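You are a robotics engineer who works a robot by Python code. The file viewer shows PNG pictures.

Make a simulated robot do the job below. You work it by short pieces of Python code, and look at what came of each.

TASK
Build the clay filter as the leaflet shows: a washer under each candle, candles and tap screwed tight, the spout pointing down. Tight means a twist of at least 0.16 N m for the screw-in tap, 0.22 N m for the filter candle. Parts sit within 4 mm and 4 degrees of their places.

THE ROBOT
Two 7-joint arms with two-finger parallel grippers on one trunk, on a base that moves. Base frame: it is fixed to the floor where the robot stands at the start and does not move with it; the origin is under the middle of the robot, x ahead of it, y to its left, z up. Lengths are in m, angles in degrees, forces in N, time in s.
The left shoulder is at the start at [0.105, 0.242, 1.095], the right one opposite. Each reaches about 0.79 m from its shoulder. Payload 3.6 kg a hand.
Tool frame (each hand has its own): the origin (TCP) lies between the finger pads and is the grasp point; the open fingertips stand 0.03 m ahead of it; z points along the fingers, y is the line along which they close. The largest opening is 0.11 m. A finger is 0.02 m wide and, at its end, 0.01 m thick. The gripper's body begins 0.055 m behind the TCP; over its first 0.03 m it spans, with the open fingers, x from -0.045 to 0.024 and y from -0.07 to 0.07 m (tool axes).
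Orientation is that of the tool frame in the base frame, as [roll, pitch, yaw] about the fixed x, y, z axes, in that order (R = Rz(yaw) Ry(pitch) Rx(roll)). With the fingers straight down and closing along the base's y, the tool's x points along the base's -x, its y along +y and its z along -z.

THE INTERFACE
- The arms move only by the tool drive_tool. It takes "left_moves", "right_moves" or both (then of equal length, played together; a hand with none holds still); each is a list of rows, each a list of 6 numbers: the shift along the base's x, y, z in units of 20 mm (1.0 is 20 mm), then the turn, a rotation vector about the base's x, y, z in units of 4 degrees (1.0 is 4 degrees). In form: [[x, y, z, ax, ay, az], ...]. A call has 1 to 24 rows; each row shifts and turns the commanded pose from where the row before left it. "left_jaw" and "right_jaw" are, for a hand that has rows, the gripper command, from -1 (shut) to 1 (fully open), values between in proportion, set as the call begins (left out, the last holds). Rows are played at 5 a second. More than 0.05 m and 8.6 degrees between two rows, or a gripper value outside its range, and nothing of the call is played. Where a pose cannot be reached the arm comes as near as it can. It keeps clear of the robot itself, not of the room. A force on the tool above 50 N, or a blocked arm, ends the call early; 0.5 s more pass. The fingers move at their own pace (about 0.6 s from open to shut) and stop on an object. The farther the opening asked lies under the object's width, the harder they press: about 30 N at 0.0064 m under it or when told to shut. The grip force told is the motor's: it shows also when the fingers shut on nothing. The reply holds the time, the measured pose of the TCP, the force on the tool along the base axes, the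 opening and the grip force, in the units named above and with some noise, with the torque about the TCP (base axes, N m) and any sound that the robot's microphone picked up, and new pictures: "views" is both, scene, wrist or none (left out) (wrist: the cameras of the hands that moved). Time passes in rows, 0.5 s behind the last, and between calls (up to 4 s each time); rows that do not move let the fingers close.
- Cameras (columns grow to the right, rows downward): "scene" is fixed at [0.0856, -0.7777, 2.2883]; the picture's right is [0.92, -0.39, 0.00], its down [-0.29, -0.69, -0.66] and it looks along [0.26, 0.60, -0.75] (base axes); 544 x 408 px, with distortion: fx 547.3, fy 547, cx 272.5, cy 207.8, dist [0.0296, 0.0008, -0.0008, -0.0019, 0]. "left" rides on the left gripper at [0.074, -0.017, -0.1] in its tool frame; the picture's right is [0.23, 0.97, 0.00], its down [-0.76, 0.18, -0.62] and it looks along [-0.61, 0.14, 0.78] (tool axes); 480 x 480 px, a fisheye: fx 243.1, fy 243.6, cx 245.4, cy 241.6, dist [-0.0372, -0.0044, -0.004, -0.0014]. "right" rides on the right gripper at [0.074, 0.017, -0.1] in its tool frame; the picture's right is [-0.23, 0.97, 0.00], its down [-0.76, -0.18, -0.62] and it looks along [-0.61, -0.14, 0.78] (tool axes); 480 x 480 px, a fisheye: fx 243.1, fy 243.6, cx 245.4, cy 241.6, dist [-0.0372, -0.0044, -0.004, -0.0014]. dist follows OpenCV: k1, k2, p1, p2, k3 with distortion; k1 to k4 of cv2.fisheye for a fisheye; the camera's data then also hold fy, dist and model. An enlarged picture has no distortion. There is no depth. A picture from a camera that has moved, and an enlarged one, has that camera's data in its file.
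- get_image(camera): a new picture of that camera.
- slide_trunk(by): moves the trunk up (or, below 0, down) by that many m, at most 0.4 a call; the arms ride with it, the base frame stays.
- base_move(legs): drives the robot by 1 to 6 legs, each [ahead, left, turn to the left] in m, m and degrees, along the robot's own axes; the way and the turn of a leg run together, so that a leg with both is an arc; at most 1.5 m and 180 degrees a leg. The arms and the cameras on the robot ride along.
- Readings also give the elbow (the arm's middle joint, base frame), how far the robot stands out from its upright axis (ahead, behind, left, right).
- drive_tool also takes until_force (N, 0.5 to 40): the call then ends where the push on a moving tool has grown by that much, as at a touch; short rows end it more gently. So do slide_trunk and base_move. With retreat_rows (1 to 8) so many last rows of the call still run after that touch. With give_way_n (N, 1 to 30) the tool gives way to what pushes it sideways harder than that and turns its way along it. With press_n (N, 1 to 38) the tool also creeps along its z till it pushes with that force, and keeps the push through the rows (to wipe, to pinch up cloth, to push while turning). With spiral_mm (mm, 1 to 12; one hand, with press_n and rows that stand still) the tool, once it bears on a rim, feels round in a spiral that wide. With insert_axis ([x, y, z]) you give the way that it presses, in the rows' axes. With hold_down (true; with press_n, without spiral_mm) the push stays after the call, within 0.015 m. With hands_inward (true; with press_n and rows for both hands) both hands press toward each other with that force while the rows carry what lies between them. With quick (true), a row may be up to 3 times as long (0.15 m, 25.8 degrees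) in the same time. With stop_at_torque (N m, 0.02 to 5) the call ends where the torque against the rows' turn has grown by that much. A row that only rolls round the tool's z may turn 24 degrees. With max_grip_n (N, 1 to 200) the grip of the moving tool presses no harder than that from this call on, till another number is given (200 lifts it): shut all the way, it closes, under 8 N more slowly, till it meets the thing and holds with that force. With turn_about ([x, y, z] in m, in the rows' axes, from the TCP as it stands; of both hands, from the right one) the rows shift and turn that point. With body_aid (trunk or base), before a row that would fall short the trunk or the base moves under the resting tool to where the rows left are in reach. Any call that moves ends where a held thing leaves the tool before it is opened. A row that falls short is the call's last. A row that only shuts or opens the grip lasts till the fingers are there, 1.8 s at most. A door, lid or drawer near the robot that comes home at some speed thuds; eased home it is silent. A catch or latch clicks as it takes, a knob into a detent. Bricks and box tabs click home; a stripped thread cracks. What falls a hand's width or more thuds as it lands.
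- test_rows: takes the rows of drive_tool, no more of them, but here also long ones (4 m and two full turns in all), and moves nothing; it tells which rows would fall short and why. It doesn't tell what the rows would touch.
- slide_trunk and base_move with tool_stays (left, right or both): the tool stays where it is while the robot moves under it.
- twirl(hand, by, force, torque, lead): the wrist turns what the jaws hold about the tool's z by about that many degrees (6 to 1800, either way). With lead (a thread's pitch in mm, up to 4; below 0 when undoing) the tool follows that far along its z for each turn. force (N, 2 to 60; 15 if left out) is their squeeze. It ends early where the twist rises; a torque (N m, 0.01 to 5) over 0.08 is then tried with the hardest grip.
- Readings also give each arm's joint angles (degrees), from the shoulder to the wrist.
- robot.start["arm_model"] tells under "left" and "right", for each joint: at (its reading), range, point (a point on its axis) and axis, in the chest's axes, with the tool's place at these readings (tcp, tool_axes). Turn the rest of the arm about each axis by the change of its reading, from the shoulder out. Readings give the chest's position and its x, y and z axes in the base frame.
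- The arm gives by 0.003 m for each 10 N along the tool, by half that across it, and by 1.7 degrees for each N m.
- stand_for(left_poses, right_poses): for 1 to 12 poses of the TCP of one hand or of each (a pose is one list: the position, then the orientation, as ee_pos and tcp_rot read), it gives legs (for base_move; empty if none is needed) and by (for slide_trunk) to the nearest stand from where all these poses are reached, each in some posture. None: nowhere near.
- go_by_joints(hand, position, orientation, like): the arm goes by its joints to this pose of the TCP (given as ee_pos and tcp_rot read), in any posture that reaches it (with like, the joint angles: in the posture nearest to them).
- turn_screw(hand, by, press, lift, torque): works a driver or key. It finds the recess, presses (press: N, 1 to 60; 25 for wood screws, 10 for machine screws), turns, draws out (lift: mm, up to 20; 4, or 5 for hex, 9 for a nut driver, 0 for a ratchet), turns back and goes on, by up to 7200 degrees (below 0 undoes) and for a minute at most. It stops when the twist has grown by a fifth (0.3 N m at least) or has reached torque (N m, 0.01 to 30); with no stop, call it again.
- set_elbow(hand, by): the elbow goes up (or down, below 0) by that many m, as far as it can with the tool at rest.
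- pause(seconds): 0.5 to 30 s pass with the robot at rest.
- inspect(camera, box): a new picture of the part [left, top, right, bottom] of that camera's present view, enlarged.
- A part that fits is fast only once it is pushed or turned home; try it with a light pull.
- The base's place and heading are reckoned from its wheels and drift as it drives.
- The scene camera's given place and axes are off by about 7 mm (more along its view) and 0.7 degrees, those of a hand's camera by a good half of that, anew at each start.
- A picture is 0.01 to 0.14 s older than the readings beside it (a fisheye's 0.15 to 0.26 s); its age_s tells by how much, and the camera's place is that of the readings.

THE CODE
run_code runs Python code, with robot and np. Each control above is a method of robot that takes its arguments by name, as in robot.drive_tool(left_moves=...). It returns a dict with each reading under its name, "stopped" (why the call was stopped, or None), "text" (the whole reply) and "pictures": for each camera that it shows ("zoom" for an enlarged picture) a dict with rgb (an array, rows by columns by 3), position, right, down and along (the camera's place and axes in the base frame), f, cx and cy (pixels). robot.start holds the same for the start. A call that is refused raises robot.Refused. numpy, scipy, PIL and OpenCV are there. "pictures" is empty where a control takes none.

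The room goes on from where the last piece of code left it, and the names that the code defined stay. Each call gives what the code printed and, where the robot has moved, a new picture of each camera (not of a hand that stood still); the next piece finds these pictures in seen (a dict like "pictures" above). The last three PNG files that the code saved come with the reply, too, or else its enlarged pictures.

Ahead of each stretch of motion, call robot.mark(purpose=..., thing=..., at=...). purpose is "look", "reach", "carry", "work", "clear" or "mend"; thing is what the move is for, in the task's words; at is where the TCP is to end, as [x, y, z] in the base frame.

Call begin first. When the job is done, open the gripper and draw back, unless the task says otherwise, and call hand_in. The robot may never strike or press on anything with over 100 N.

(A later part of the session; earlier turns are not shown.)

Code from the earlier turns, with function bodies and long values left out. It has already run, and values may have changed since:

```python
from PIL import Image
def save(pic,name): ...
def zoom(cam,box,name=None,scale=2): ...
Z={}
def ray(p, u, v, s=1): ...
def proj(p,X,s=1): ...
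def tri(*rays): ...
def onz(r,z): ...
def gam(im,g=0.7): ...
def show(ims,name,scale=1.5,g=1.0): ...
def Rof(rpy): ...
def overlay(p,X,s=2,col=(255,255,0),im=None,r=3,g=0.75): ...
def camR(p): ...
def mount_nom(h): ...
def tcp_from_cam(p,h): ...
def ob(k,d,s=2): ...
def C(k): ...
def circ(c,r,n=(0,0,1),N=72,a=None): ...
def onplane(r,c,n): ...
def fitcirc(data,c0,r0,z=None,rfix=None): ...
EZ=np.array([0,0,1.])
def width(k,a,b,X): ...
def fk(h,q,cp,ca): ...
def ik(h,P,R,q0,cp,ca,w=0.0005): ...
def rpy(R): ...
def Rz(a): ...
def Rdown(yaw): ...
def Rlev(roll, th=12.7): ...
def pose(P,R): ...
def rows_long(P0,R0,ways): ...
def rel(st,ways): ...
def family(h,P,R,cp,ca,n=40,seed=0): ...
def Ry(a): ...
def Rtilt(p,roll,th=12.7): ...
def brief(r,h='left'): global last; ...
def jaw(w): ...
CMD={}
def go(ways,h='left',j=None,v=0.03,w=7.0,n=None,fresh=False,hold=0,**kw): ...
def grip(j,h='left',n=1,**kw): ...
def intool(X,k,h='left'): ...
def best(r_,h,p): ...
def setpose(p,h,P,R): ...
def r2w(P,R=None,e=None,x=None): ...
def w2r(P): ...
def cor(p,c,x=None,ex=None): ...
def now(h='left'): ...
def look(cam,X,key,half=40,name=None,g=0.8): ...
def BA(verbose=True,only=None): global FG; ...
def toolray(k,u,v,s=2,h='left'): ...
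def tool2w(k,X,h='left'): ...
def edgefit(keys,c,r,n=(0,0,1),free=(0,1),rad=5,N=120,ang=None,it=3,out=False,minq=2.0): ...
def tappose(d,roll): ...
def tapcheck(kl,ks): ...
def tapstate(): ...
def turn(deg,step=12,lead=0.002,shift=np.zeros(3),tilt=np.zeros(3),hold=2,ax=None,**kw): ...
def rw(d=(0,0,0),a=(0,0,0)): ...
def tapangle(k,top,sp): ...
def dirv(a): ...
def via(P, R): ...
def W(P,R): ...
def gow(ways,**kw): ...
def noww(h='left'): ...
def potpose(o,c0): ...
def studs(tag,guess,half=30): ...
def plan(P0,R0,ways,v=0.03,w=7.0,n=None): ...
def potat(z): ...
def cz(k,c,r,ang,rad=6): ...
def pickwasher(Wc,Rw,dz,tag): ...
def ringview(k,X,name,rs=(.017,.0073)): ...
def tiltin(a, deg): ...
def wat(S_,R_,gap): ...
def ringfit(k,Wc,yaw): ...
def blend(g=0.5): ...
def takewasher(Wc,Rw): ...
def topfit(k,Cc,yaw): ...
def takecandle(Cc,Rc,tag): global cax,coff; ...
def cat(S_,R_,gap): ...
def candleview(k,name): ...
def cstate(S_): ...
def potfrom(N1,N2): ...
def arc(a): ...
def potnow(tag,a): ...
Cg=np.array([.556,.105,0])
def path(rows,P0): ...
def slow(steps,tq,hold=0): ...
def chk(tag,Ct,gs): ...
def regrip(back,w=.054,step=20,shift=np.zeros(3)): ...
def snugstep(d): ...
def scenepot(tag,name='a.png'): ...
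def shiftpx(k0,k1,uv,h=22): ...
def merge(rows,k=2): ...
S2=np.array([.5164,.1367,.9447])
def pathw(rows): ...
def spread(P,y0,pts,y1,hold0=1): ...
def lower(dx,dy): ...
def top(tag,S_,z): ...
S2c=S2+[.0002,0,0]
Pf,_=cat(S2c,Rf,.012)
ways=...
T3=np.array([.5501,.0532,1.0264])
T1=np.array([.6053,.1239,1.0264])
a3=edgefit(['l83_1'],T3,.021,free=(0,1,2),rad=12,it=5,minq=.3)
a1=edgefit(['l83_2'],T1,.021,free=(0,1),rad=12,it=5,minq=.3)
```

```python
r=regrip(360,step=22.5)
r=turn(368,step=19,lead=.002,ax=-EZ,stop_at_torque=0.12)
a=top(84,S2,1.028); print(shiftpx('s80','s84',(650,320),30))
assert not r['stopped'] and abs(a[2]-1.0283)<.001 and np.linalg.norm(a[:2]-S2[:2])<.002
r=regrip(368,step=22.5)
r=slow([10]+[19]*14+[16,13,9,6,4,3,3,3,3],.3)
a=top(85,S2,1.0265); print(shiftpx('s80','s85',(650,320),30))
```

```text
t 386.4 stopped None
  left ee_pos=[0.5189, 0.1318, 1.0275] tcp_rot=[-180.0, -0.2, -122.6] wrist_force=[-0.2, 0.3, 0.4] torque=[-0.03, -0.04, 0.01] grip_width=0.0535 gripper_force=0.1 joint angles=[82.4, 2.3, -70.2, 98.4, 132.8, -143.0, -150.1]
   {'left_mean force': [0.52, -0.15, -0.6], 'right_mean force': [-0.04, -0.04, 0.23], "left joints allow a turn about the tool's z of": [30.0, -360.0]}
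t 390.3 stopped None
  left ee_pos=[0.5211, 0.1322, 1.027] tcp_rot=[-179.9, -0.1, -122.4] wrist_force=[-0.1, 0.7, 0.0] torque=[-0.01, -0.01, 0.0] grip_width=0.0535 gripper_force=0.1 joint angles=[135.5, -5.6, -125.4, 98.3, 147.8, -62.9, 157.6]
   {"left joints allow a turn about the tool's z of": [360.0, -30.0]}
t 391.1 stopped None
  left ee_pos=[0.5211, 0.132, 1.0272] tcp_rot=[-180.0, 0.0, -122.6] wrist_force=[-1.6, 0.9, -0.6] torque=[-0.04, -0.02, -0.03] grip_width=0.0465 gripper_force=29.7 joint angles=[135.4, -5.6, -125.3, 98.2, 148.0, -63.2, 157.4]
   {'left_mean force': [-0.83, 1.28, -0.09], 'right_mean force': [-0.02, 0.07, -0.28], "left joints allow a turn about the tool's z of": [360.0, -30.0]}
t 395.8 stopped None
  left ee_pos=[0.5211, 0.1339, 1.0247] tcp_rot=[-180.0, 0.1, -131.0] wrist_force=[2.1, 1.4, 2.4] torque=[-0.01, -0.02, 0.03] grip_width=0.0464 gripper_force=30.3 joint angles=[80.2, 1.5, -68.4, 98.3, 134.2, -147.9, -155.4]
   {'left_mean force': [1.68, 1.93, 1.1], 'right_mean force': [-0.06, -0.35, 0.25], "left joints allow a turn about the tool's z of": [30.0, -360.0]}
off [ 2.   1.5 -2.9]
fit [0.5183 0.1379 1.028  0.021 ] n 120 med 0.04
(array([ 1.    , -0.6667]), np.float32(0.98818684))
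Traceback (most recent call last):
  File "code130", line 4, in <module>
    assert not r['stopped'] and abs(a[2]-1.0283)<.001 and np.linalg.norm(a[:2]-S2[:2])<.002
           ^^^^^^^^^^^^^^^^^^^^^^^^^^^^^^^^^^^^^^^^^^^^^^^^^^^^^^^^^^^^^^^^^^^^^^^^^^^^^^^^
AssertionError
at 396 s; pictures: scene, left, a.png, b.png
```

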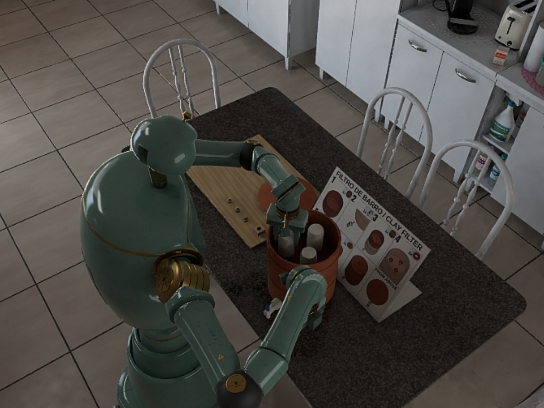

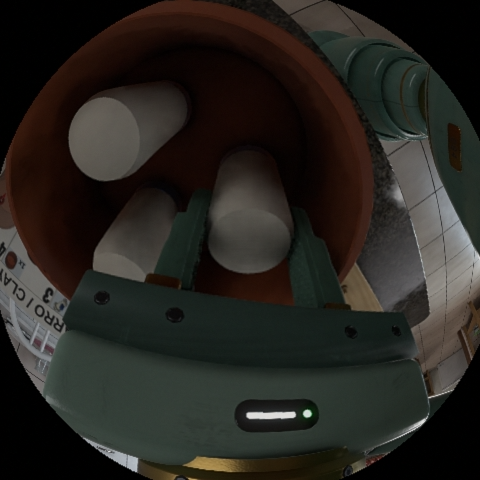

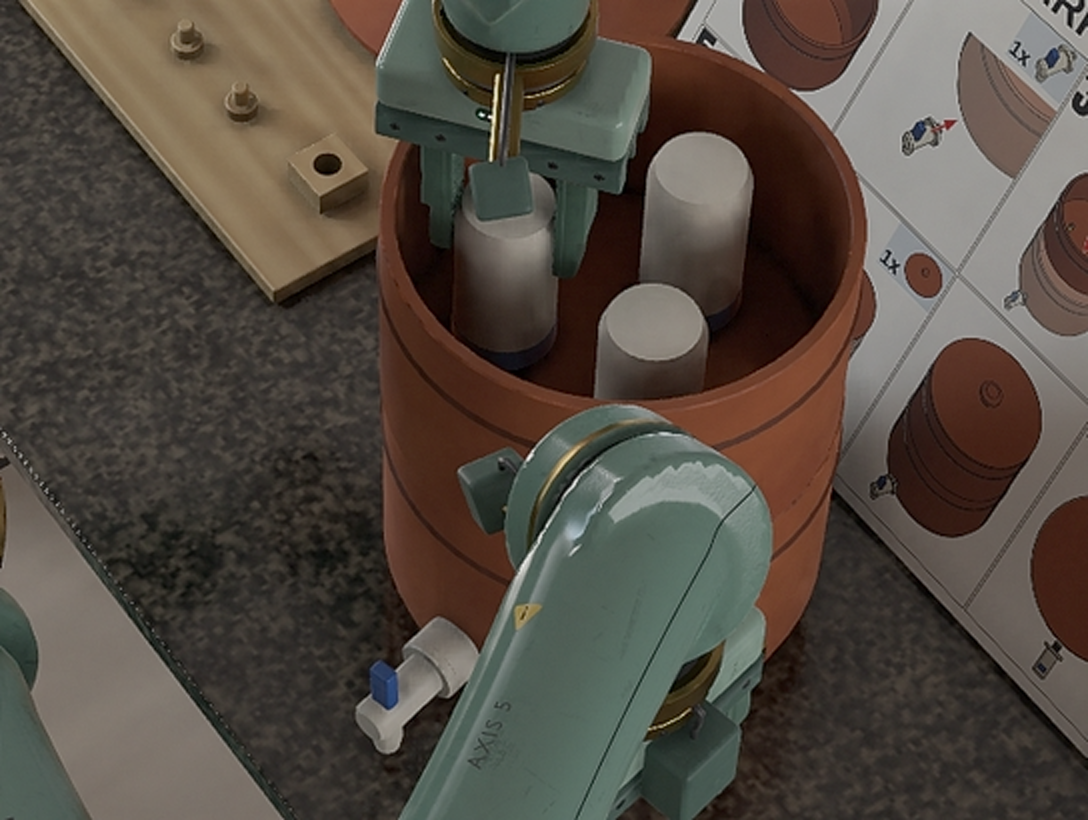

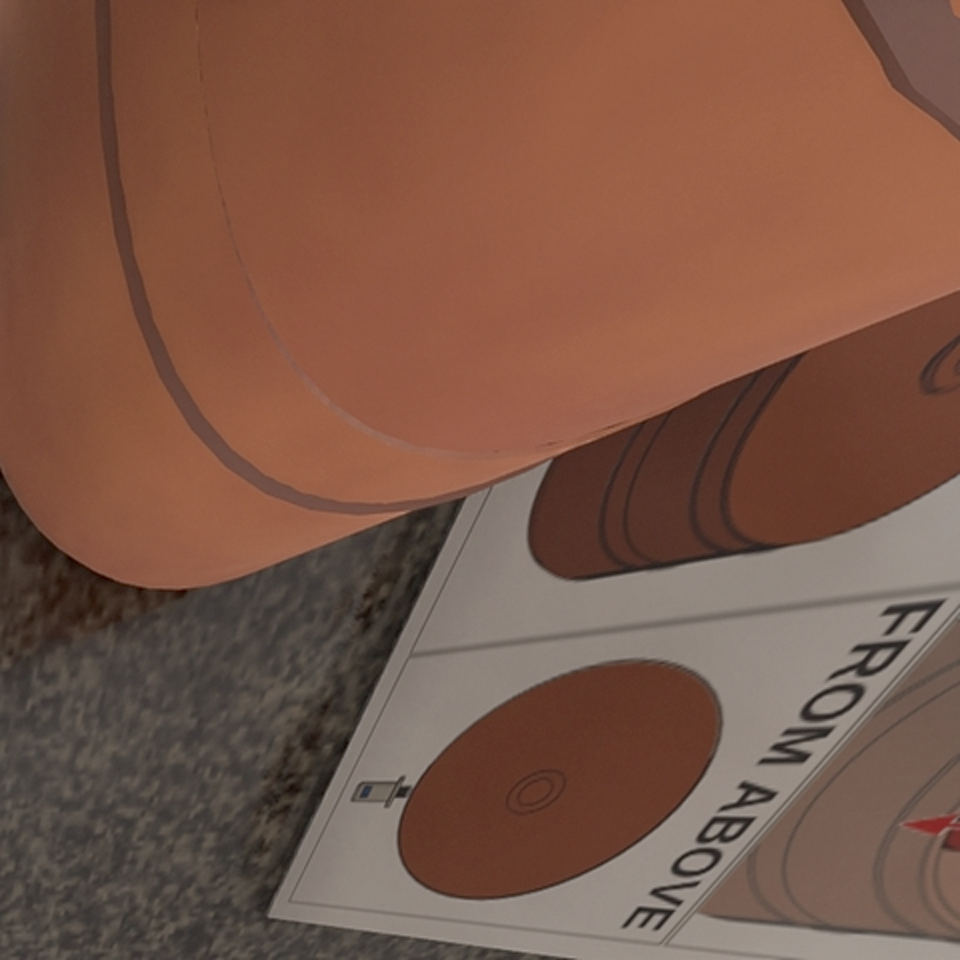

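```python
r=regrip(368,step=22.5,shift=np.array([0,-.0003,0]))
r=slow([10]+[19]*14+[16,13,10,8,7,6,4,3,3],.3)
a=top(85,S2,1.0265); print(shiftpx('s80','s85',(650,320),30))
```

```text
t 396.4 stopped None
  left ee_pos=[0.52, 0.1316, 1.0232] tcp_rot=[180.0, 0.3, -130.6] wrist_force=[0.2, -0.1, 0.2] torque=[0.01, -0.02, 0.02] grip_width=0.0535 gripper_force=0.1 joint angles=[80.2, 1.4, -68.5, 98.3, 134.1, -147.8, -155.0]
   {'left_mean force': [0.69, 1.02, 0.56], 'right_mean force': [0.1, 0.07, -0.08], "left joints allow a turn about the tool's z of": [30.0, -360.0]}
t 400.5 stopped None
  left ee_pos=[0.5199, 0.1316, 1.0228] tcp_rot=[180.0, 0.1, -122.2] wrist_force=[-0.8, 0.3, 0.2] torque=[0.0, 0.03, -0.01] grip_width=0.0535 gripper_force=0.0 joint angles=[135.6, -6.2, -125.9, 98.3, 147.9, -62.2, 157.5]
   {"left joints allow a turn about the tool's z of": [360.0, -30.0]}
t 401.7 stopped None
  left ee_pos=[0.5201, 0.1318, 1.0231] tcp_rot=[-180.0, 0.0, -122.5] wrist_force=[1.2, -0.1, 0.2] torque=[-0.01, -0.06, -0.04] grip_width=0.0473 gripper_force=30.1 joint angles=[135.6, -6.1, -125.9, 98.4, 147.8, -62.3, 157.3]
   {'left_mean force': [0.24, -0.23, -0.07], 'right_mean force': [0.02, 0.17, 0.27], "left joints allow a turn about the tool's z of": [360.0, -30.0]}
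t 406.8 stopped None
  left ee_pos=[0.52, 0.1334, 1.0236] tcp_rot=[180.0, -0.2, -108.7] wrist_force=[0.8, -0.4, 0.3] torque=[0.01, -0.03, 0.0] grip_width=0.0473 gripper_force=30.0 joint angles=[82.9, 2.7, -71.5, 98.4, 131.2, -140.4, -137.9]
   {"left joints allow a turn about the tool's z of": [50.0, -360.0]}
off [ 0.7  0.7 -2.5]
fit [0.5175 0.1382 1.0271 0.021 ] n 120 med 0.04
(array([ 0.    , -0.6667]), np.float32(0.9759601))
at 407 s; pictures: scene, left, a.png, b.png
```

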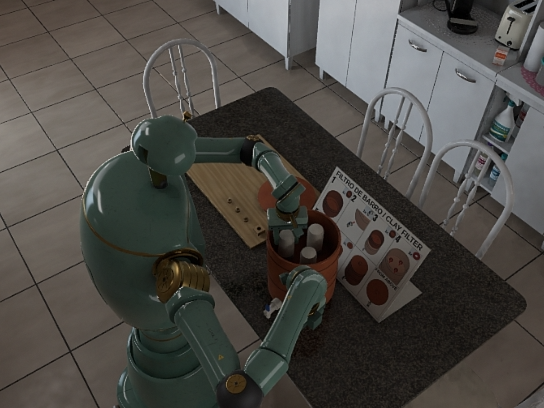

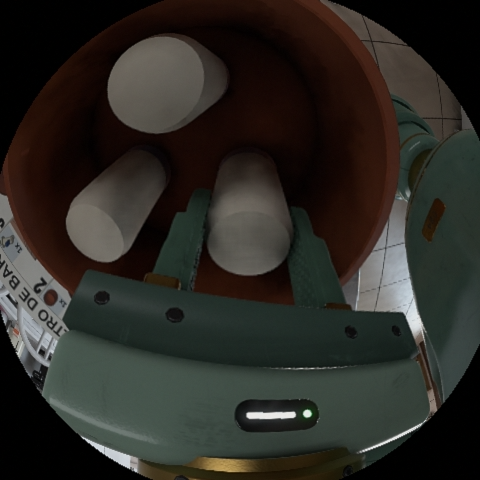

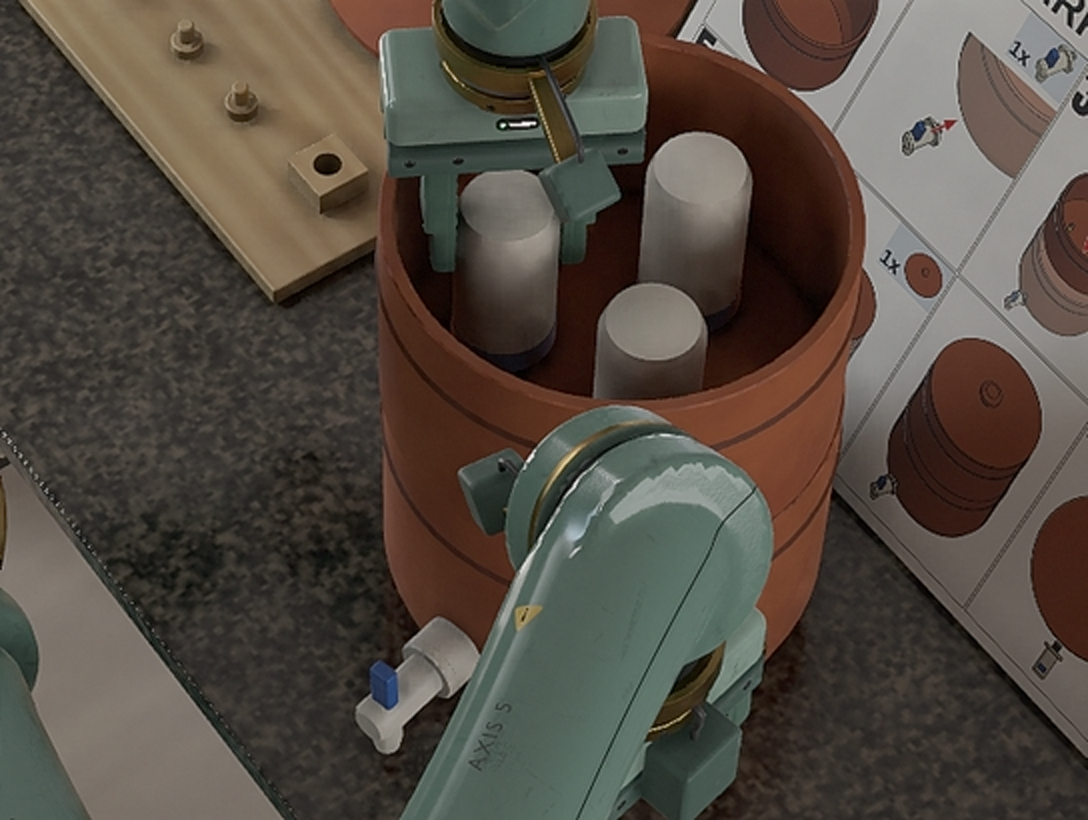

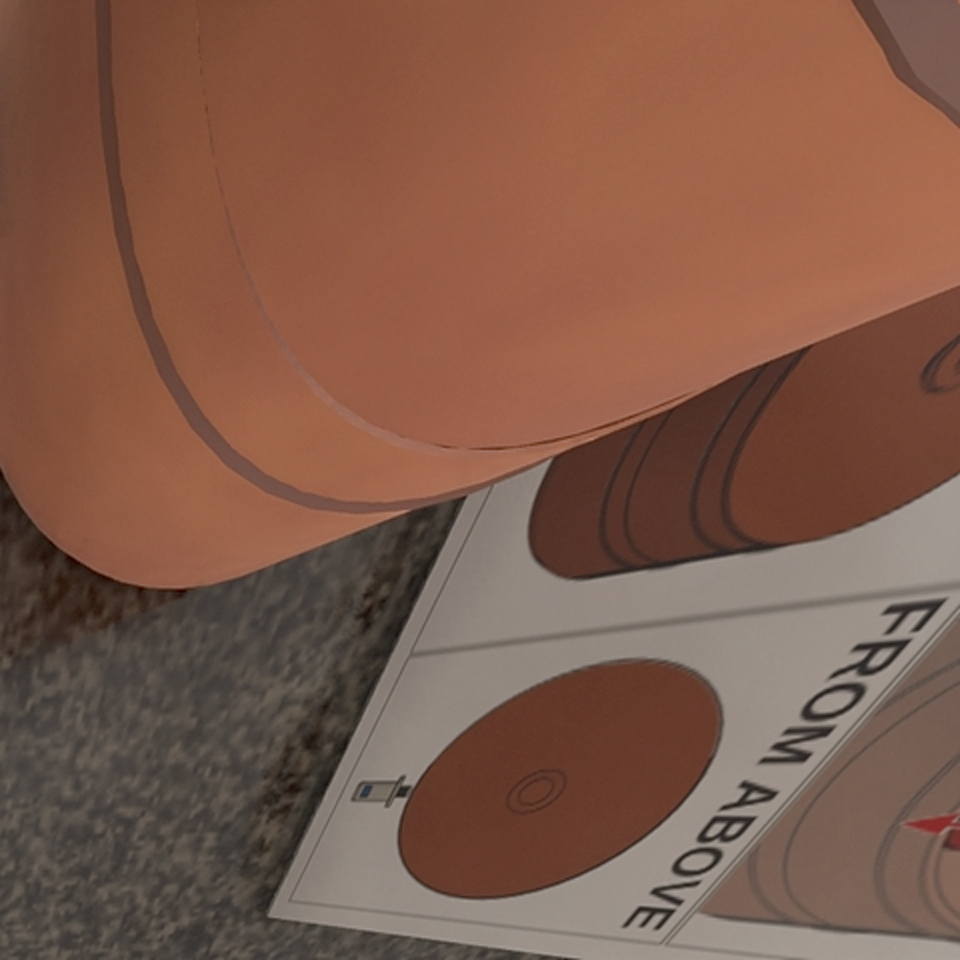

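```python
rows=[[.2/20/6,-1.0/20/6,-.002*d/360/.02,0,0,-d/4] for d in [2,2.5,2.5,2,2,1]]
r=robot.drive_tool(left_moves=rows,stop_at_torque=.4); brief(r); CMD['left']=now()
```

```text
t 408.4 stopped None
  left ee_pos=[0.5198, 0.1335, 1.0236] tcp_rot=[-180.0, -0.1, -120.3] wrist_force=[-1.0, 3.7, -0.7] torque=[0.03, -0.01, 0.28] grip_width=0.0473 gripper_force=30.1 joint angles=[81.4, 2.1, -70.0, 98.2, 132.3, -143.7, -147.5]
   {"left joints allow a turn about the tool's z of": [30.0, -360.0]}
at 408 s; pictures: scene, left
```

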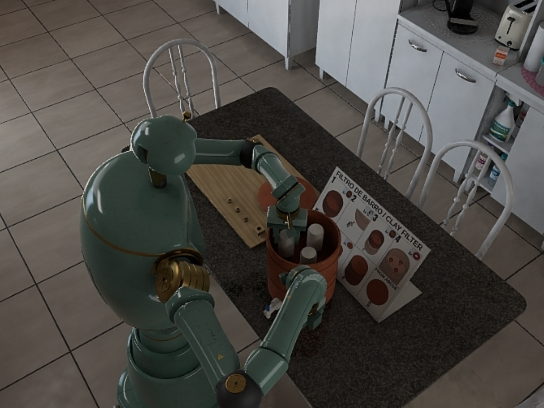

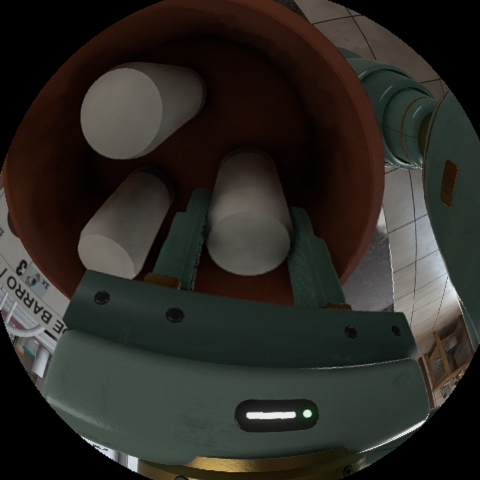

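```python
t=snugstep(3)
a=top(86,S2,1.0265); print(shiftpx('s80','s86',(650,320),30),shiftpx('s80','s86',(700,168),30))
```

```text
t 409.3 stopped None
  left ee_pos=[0.5198, 0.1335, 1.0236] tcp_rot=[-179.9, -0.1, -122.8] wrist_force=[-2.1, 3.5, 0.8] torque=[-0.01, 0.02, 0.38] grip_width=0.0473 gripper_force=30.4 joint angles=[81.1, 2.0, -69.7, 98.3, 132.6, -144.5, -149.6]
   {"left joints allow a turn about the tool's z of": [30.0, -360.0]}
off [ 0.   0.7 -2.9]
fit [0.517  0.1381 1.0267 0.021 ] n 120 med 0.04
(array([ 0.    , -0.6667]), np.float32(0.9849679)) (array([ 1.    , -0.6667]), np.float32(0.992505))
at 409 s; pictures: scene, a.png, b.png
```

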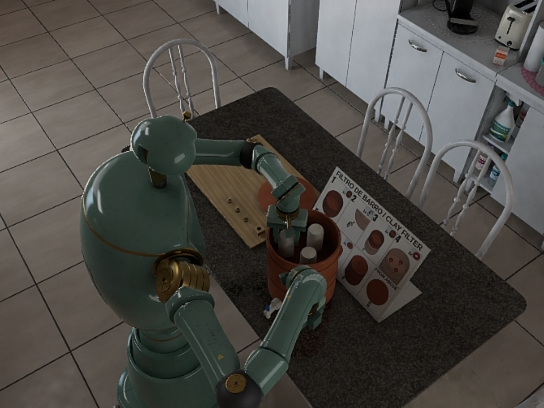

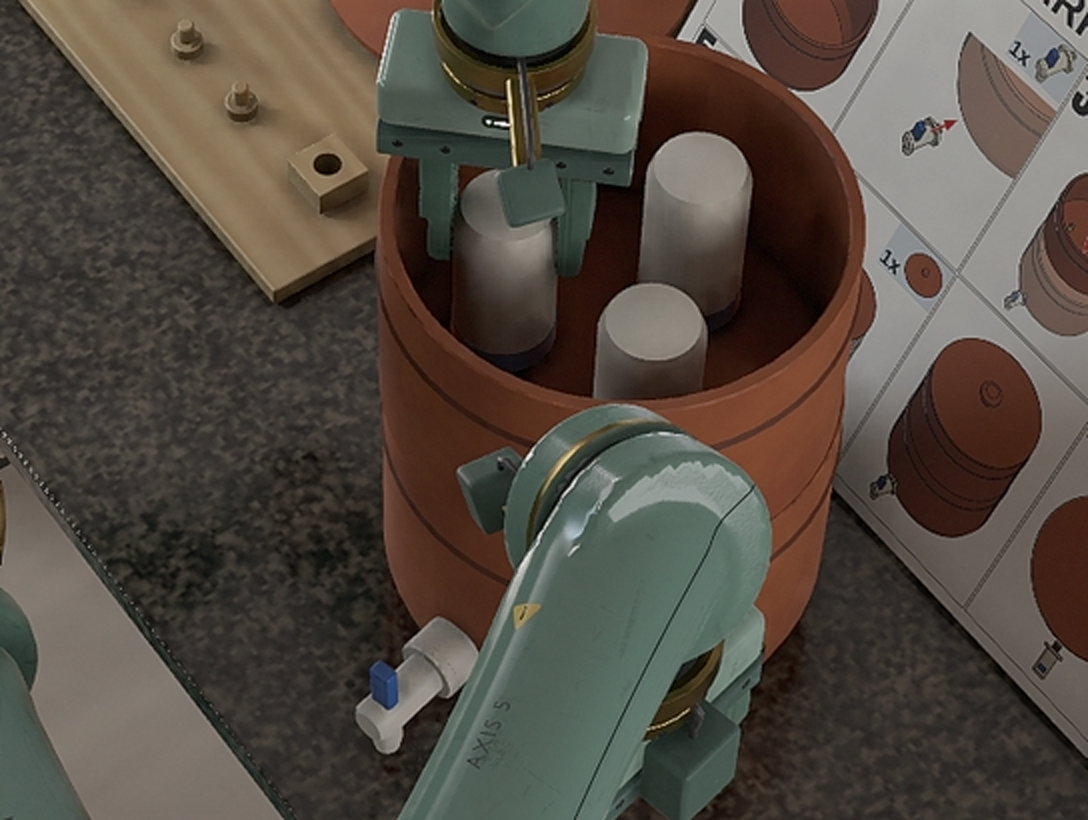

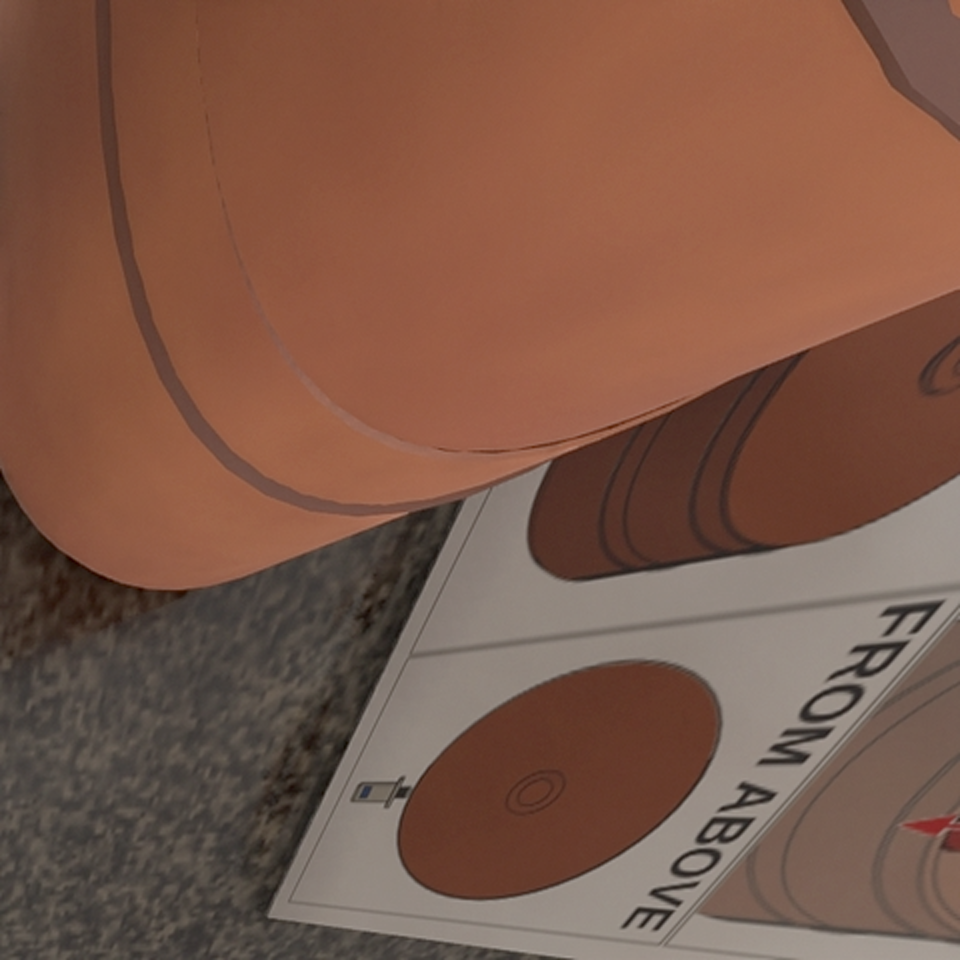

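```python
b1=edgefit(['s86'],T1,.021,free=(0,1),rad=3,it=4,minq=.5); b3=edgefit(['s86'],T3,.021,free=(0,1),rad=3,it=4,minq=.5)
d=b1[:3]-b3[:3]; angs=np.degrees(np.arctan2(d[1],d[0]))-30; cs=(b1[:3]-dirv(angs)*.052+b3[:3]-dirv(angs+240)*.052)/2; print('scene ang',angs,cs)
look('left',T3,'l87_1',half=70); a3=edgefit(['l87_1'],T3,.021,free=(0,1,2),rad=12,it=5,minq=.3)
d=a3[:3]-a[:3]; print('left ang',np.degrees(np.arctan2(d[1],d[0]))+90,np.linalg.norm(d))
Tp=np.array([.4169,.0408,.8447])
look('scene',Tp+dirv(24)*.02-EZ*.03,'s87t',half=18,name='a.png')
look('right',Tp+dirv(24)*.02-EZ*.03,'r87t',half=40,name='b.png')
```

```text
fit [0.6064 0.1246 1.0264 0.021 ] n 102 med 0.24
fit [0.55   0.054  1.0264 0.021 ] n 113 med 0.0
scene ang 21.324962273995403 [0.5579 0.1056 1.0264]
fit [0.5494 0.0541 1.0269 0.021 ] n 119 med 0.04
left ang 21.0825680314352 0.09011522276764482
at 409 s; pictures: a.png, b.png
```

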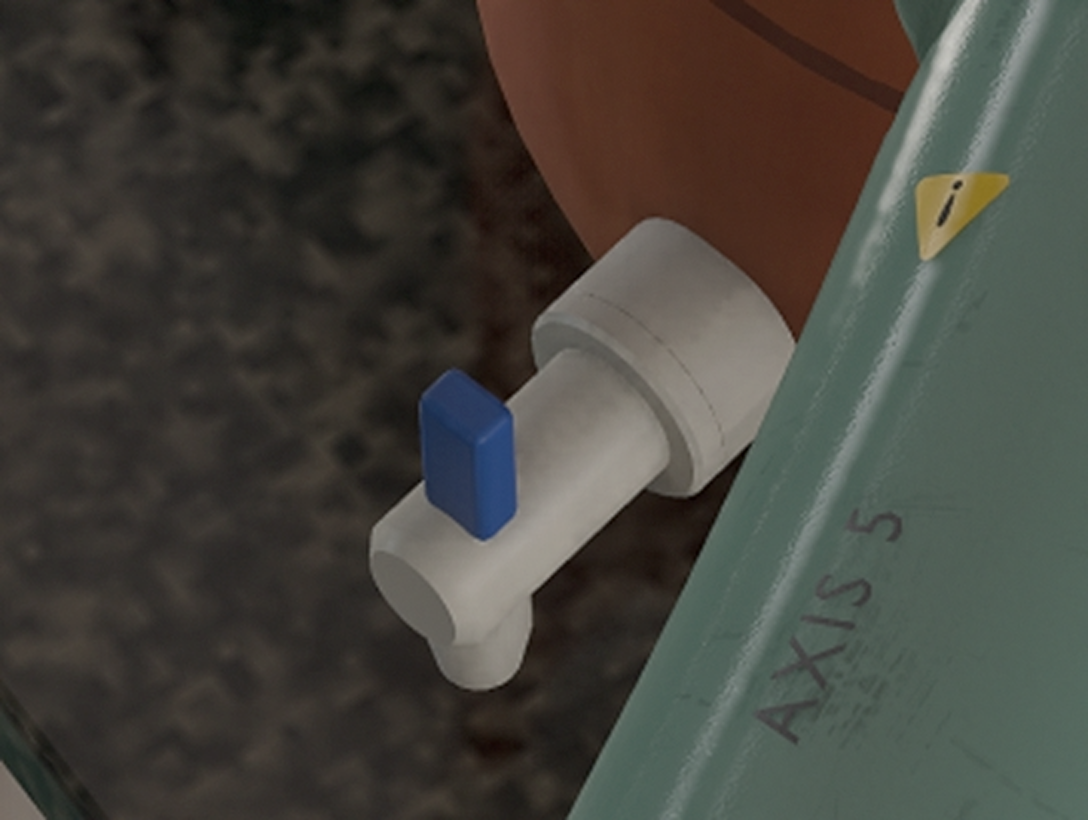

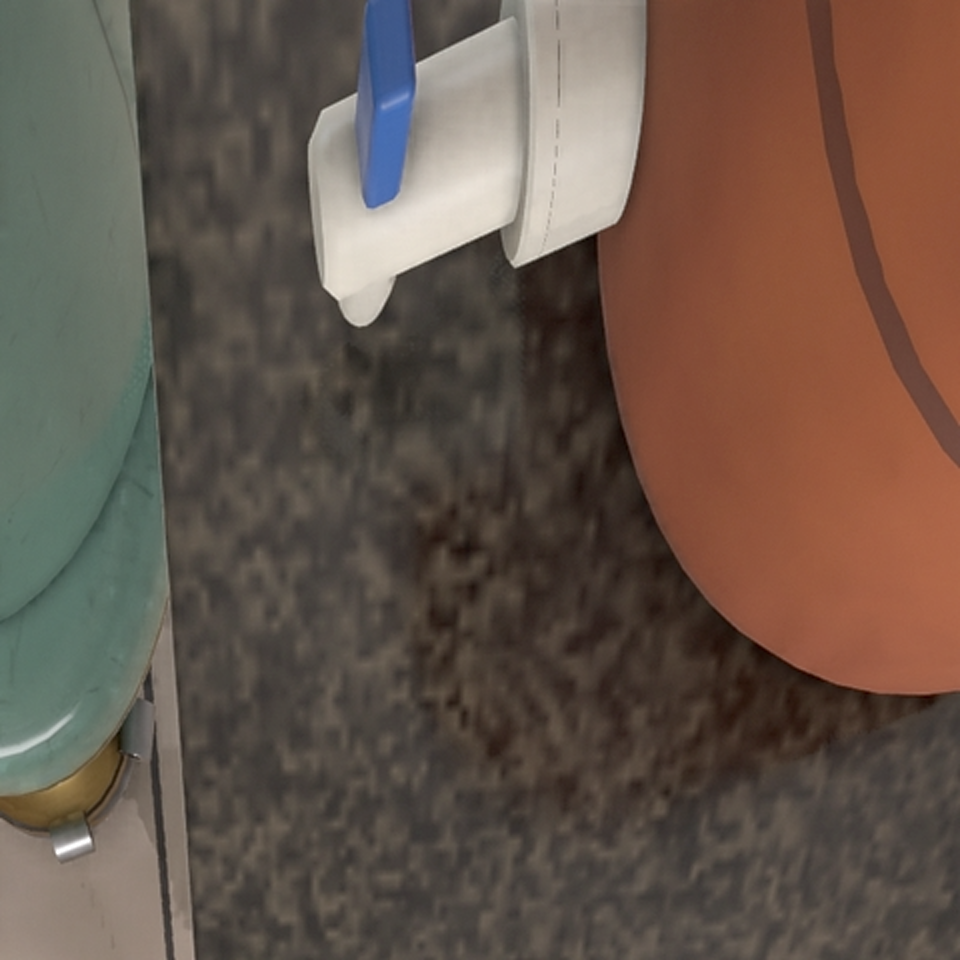

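```python
p=C('s87t'); Lc=cs+[.0004,-.0013,0]
def az(X): d=Lc-X; return round(np.degrees(np.arctan2(d[1],d[0])),2),round(np.linalg.norm(d[:2]),4)
for nm,uv,z in [('handle',(466,404),.8447),('end',(412,597),.8106)]:
    X=onz(ray(p,*uv,2),z); print(nm,X,az(X))
# lower pot centre from its stripe / base edge in the scene picture
for nm,z,r_,an in [('base',.7662,.107,[(150,190),(285,320)])]:
    e=edgefit(['s86'],np.r_[Lc[:2],z],r_,free=(0,1),rad=3,it=4,ang=an,minq=1,N=360); print(e[:2]-Lc[:2])
print([k for k in Z if k[0]=='s'])
```

```text
handle [0.4165 0.039  0.8447] (np.float64(24.71), np.float64(0.1562))
end [0.4061 0.0332 0.8106] (np.float64(25.02), np.float64(0.1679))
fit [0.5599 0.1075 0.7662 0.107 ] n 49 med 0.88
[0.0015 0.0032]
['s_parts', 's_low', 's_up', 's_leaf2', 's_boss', 's1_hand', 's3_tap', 's4_up', 's4_low', 's4_boss', 's4_lid', 's5_tap', 's6_tap', 's6b_tap', 's7_tap', 's8_tap', 's9_tap', 's10_tap', 's12_tap', 's13_tap', 's18_tap', 's19_tap', 's20_hand', 's21_tap', 's21_low', 's23_up', 's24_up', 's27_up', 's28_up', 's29_up', 's30_up', 's31_up', 's32_up', 's33_up', 's37', 's38', 's39', 's55', 's55t', 's57', 's58', 's59', 's60', 's62', 's63', 's66', 's68', 's69', 's70', 's71', 's72', 's75', 's76', 's77', 's78', 's80', 's83', 's84', 's85', 's86', 's87t']
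at 409 s; pictures: none, as the robot has not moved
```

```python
P,Rh=noww(); y0=np.degrees(np.arctan2(-Rh[1,0],-Rh[0,0])); print(y0)
cu=np.array([.5575,.1055,0]); azg=198
G=cu+dirv(azg)*.1033+EZ*1.018; yg=azg-90
ways=[(P+EZ*.05,Rdown(y0)),(np.r_[(P[:2]*.7+G[:2]*.3),1.087],Rdown(y0+(yg-y0)*.4)),(np.r_[G[:2],1.078],Rdown(yg)),(G,Rdown(yg))]
rows=plan(*now(),[W(*x) for x in ways],0.025,8.0,None); print(len(rows)); print(np.round(pathw(rows),3))
print(robot.test_rows(left_moves=rows+[[.15,-.4,0,0,0,1.8]])['text'][:600])
```

```text
57.83535791599438
13
[[0.516 0.137 1.036]
 [0.516 0.137 1.058]
 [0.516 0.137 1.074]
 [0.512 0.133 1.082]
 [0.504 0.124 1.086]
 [0.496 0.114 1.087]
 [0.484 0.101 1.086]
 [0.471 0.086 1.084]
 [0.461 0.076 1.081]
 [0.459 0.074 1.075]
 [0.459 0.074 1.055]
 [0.459 0.074 1.031]
 [0.459 0.074 1.018]]
every row is in reach
at 409 s; pictures: scene
```

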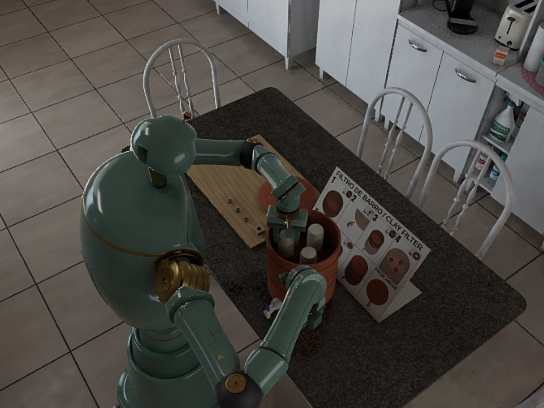

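```python
robot.mark(purpose='clear',thing='filter candle',at=(P+EZ*.06).tolist())
r=grip(jaw(.0545),n=1); assert r['left_grip_width']>.052
robot.mark(purpose='mend',thing='upper pot',at=G.tolist())
r=gow(ways,fresh=True,v=.025,w=8,hold=2)
def tops(tag,cam='l'):
    out=[]
    for i,T in enumerate(TT):
        k=f'{cam}{tag}_t{i}'
        if cam=='l': look('left',T,k,half=60); e=edgefit([k],T,.021,free=(0,1),rad=14,it=5,minq=.5)
        else: look('scene',T,k,half=15); e=edgefit([k],T,.021,free=(0,1),rad=12,it=3,minq=.5,ang=[(20,120),(190,300)]); e=edgefit([k],e[:3],.021,free=(0,1),rad=4,it=3,minq=.5)
        out.append(e[:3])
    c=np.mean(out,0); an=np.degrees(np.angle(sum(((o-c)[0]+1j*(o-c)[1])*np.exp(-1j*np.radians(120*i)) for i,o in enumerate(out))))
    print('centre',c,'ang',round(an,2)); return c,an,out
TT=[cu+dirv(21.2+120*i)*.052+EZ*1.0265 for i in range(3)]
cl,al,_=tops(88); cs0,as0,_=tops(88,'s')
P,Rh=noww(); d=P-cl; print('r',np.linalg.norm(d[:2]),'az',np.degrees(np.arctan2(d[1],d[0]))%360,'yaw',np.degrees(np.arctan2(-Rh[1,0],-Rh[0,0])))
scenepot(88); look('right',Cg+EZ*.921+dirv(-110)*.107,'r88',half=40,name='b.png',g=.7)
```

```text
t 409.8 stopped None
  left ee_pos=[0.5205, 0.1306, 1.0247] tcp_rot=[180.0, 0.0, -123.6] wrist_force=[-0.3, -0.4, -0.3] torque=[0.01, -0.02, -0.02] grip_width=0.0544 gripper_force=0.0 joint angles=[81.1, 1.8, -69.6, 98.1, 132.7, -144.6, -150.2]
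   {'left_mean force': [-0.19, 1.3, -0.79], 'right_mean force': [0.11, 0.21, 0.04], "left joints allow a turn about the tool's z of": [30.0, -360.0]}
t 413.7 stopped None
  left ee_pos=[0.4619, 0.0696, 1.0168] tcp_rot=[-179.8, 0.1, -72.8] wrist_force=[0.4, -0.3, -0.2] torque=[0.03, -0.04, 0.03] grip_width=0.0544 gripper_force=0.0 joint angles=[93.0, -7.6, -83.9, 94.5, 126.5, -120.1, -105.0]
   {'left_mean force': [0.03, -0.03, -0.12], 'right_mean force': [-0.06, -0.08, 0.21], "left joints allow a turn about the tool's z of": [90.0, -330.0]}
  err mm: read [ 0.8  0.3 -1.2] cam [-0.3  1.1  0.4] deg [ 0.2  -0.29 -0.07]
fit [0.6068 0.1237 1.0265 0.021 ] n 116 med 0.0
fit [0.518  0.1373 1.0265 0.021 ] n 115 med 1.61
fit [0.5507 0.0535 1.0265 0.021 ] n 119 med 0.08
centre [0.5585 0.1049 1.0265] ang 21.31
fit [0.6065 0.1242 1.0265 0.021 ] n 69 med 0.06
fit [0.6065 0.1242 1.0265 0.021 ] n 116 med 0.0
fit [0.5157 0.1402 1.0265 0.021 ] n 62 med 1.55
fit [0.5159 0.14   1.0265 0.021 ] n 83 med 0.38
fit [0.5501 0.0536 1.0265 0.021 ] n 70 med 0.06
fit [0.5502 0.0536 1.0265 0.021 ] n 103 med 0.06
centre [0.5575 0.1059 1.0265] ang 21.04
r 0.10361506831143612 az 197.48975606149563 yaw 107.85823851380688
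at 414 s; pictures: scene, left, a.png, b.png
```

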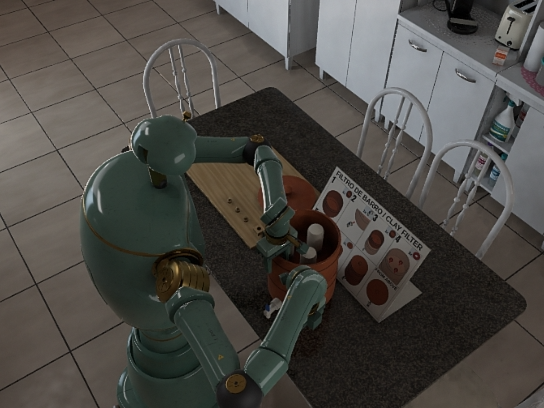

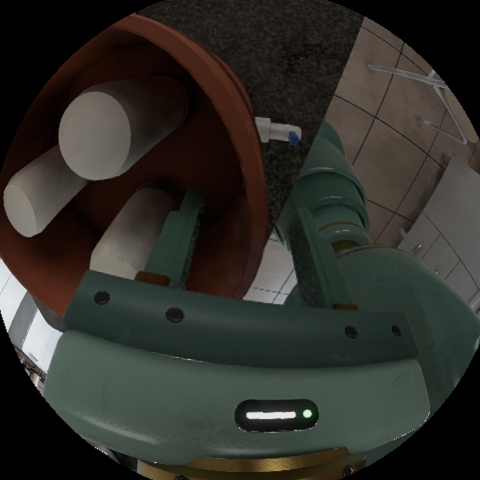

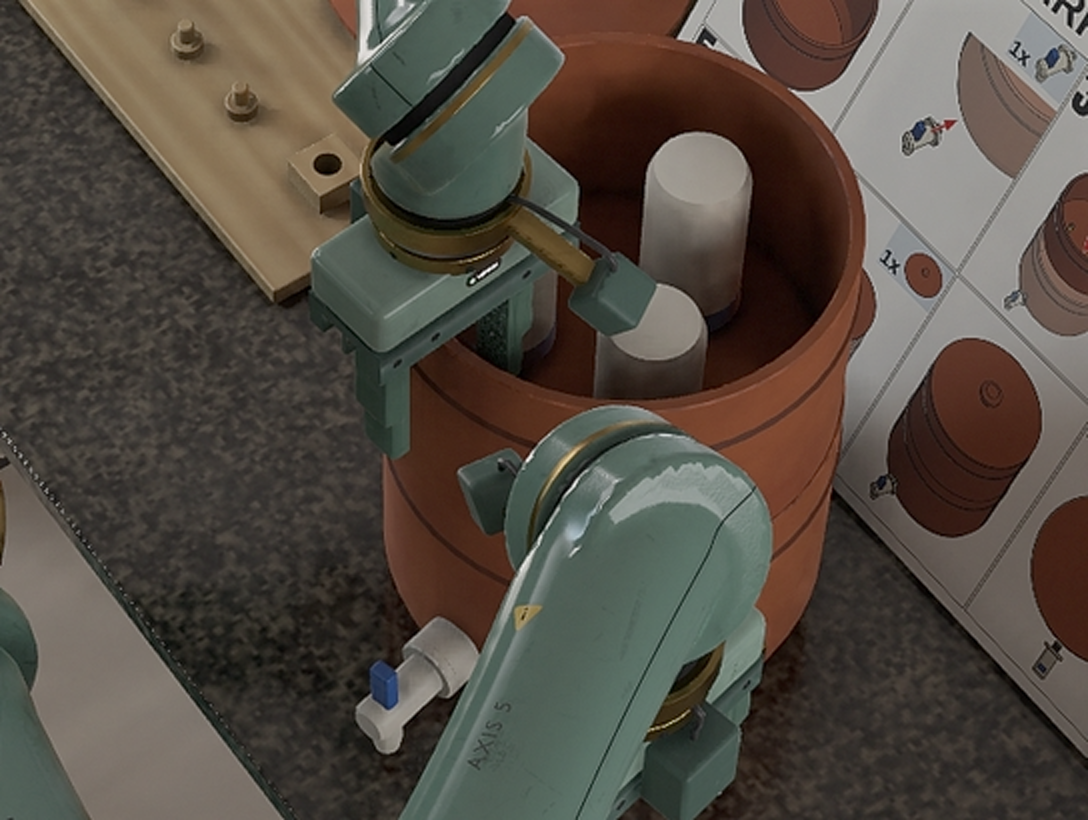

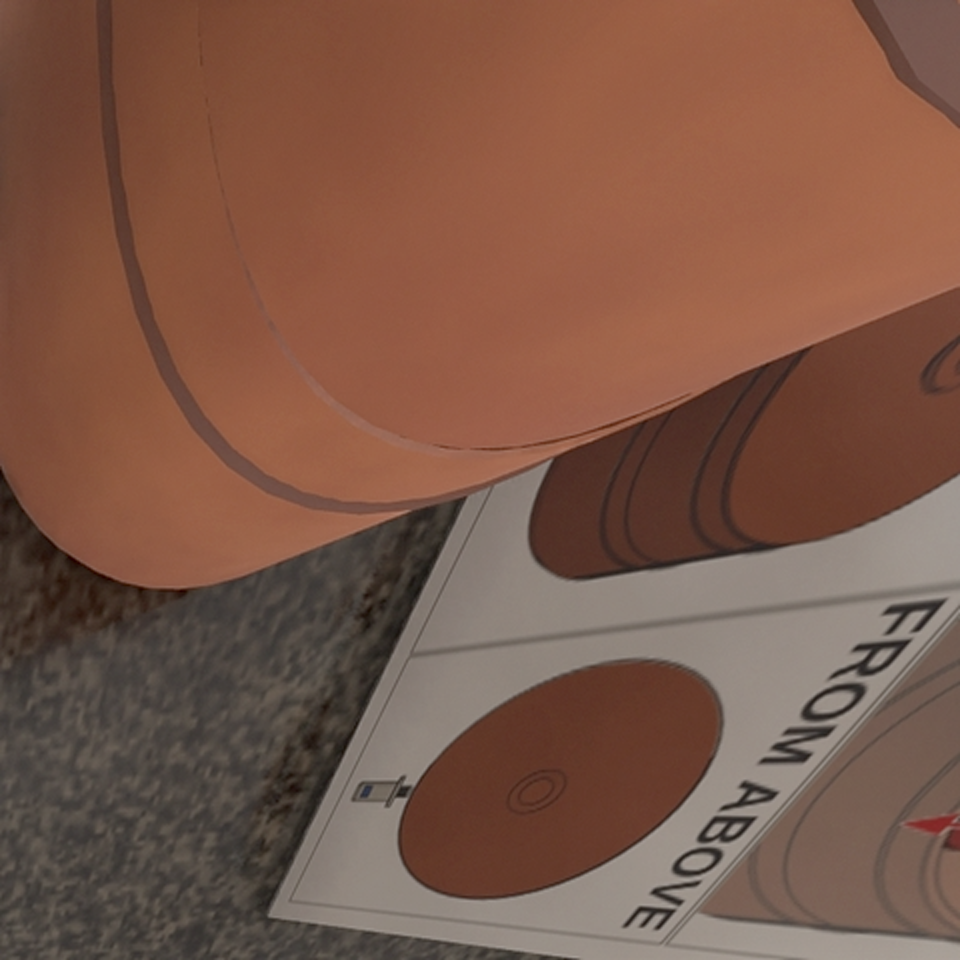

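```python
r=grip(-1,n=1); assert r['left_grip_width']<.01
f=np.array([0,.15,.25,.25,.2,.15]); rot=[2.2,1.1,.9,.9,.7,.5]
rows=[np.r_[dirv(290)*.0075*x/.02,0,0,y/4].tolist() for x,y in zip(f,rot)]+[[0.]*6]*2
r=robot.drive_tool(left_moves=rows); brief(r); CMD['left']=now()
def two(tag):
    out=[]
    for i,T in enumerate([cu+dirv(24.5+120*i)*.052+EZ*1.0265+[.0005,-.001,0] for i in (0,2)]):
        k=f'l{tag}_t{i}'; look('left',T,k,half=60); out.append(edgefit([k],T,.021,free=(0,1),rad=14,it=5,minq=.5)[:3])
    d=out[0]-out[1]; an=np.degrees(np.arctan2(d[1],d[0]))-30; c=(out[0]-dirv(an)*.052+out[1]-dirv(an+240)*.052)/2; print('ang',an,'c',c,np.linalg.norm(d)); return c,an
cl,al=two(89)
scenepot(89); print('tap shift px',shiftpx('s88','s89',(385,700),25))
look('right',Cg+EZ*.921+dirv(-110)*.107,'r89',half=40,name='b.png',g=.7)
look('left',Tp+dirv(24)*.02-EZ*.03,'l89t',half=40,name='c.png')
```

```text
t 414.4 stopped None
  left ee_pos=[0.4616, 0.0691, 1.0173] tcp_rot=[-179.9, 0.1, -73.4] wrist_force=[-2.0, -2.1, 0.8] torque=[0.04, -0.08, -0.5] grip_width=0.0069 gripper_force=29.6 joint angles=[92.9, -7.7, -83.7, 94.3, 126.7, -120.3, -105.6]
   {'left_mean force': [-0.59, -0.67, 0.67], 'right_mean force': [0.12, 0.16, 0.31], "left joints allow a turn about the tool's z of": [90.0, -330.0]}
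t 416.1 stopped None
  left ee_pos=[0.4636, 0.0624, 1.0194] tcp_rot=[180.0, 0.1, -67.4] wrist_force=[-3.1, 2.2, 3.2] torque=[-0.01, -0.26, -0.45] grip_width=0.0079 gripper_force=29.9 joint angles=[93.8, -8.6, -84.5, 92.3, 126.5, -118.7, -101.3]
   {'left_mean force': [-1.95, 2.06, 3.13], 'right_mean force': [0.03, -0.28, 0.13], "left joints allow a turn about the tool's z of": [100.0, -320.0]}
fit [0.6068 0.1248 1.0265 0.021 ] n 118 med 0.15
fit [0.5532 0.0519 1.0265 0.021 ] n 119 med 0.09
ang 23.662482518121685 c [0.5591 0.1038 1.0265] 0.09046728946885021
tap shift px (array([0., 0.]), np.float32(0.9983566))
at 416 s; pictures: scene, left, a.png, b.png, c.png
```

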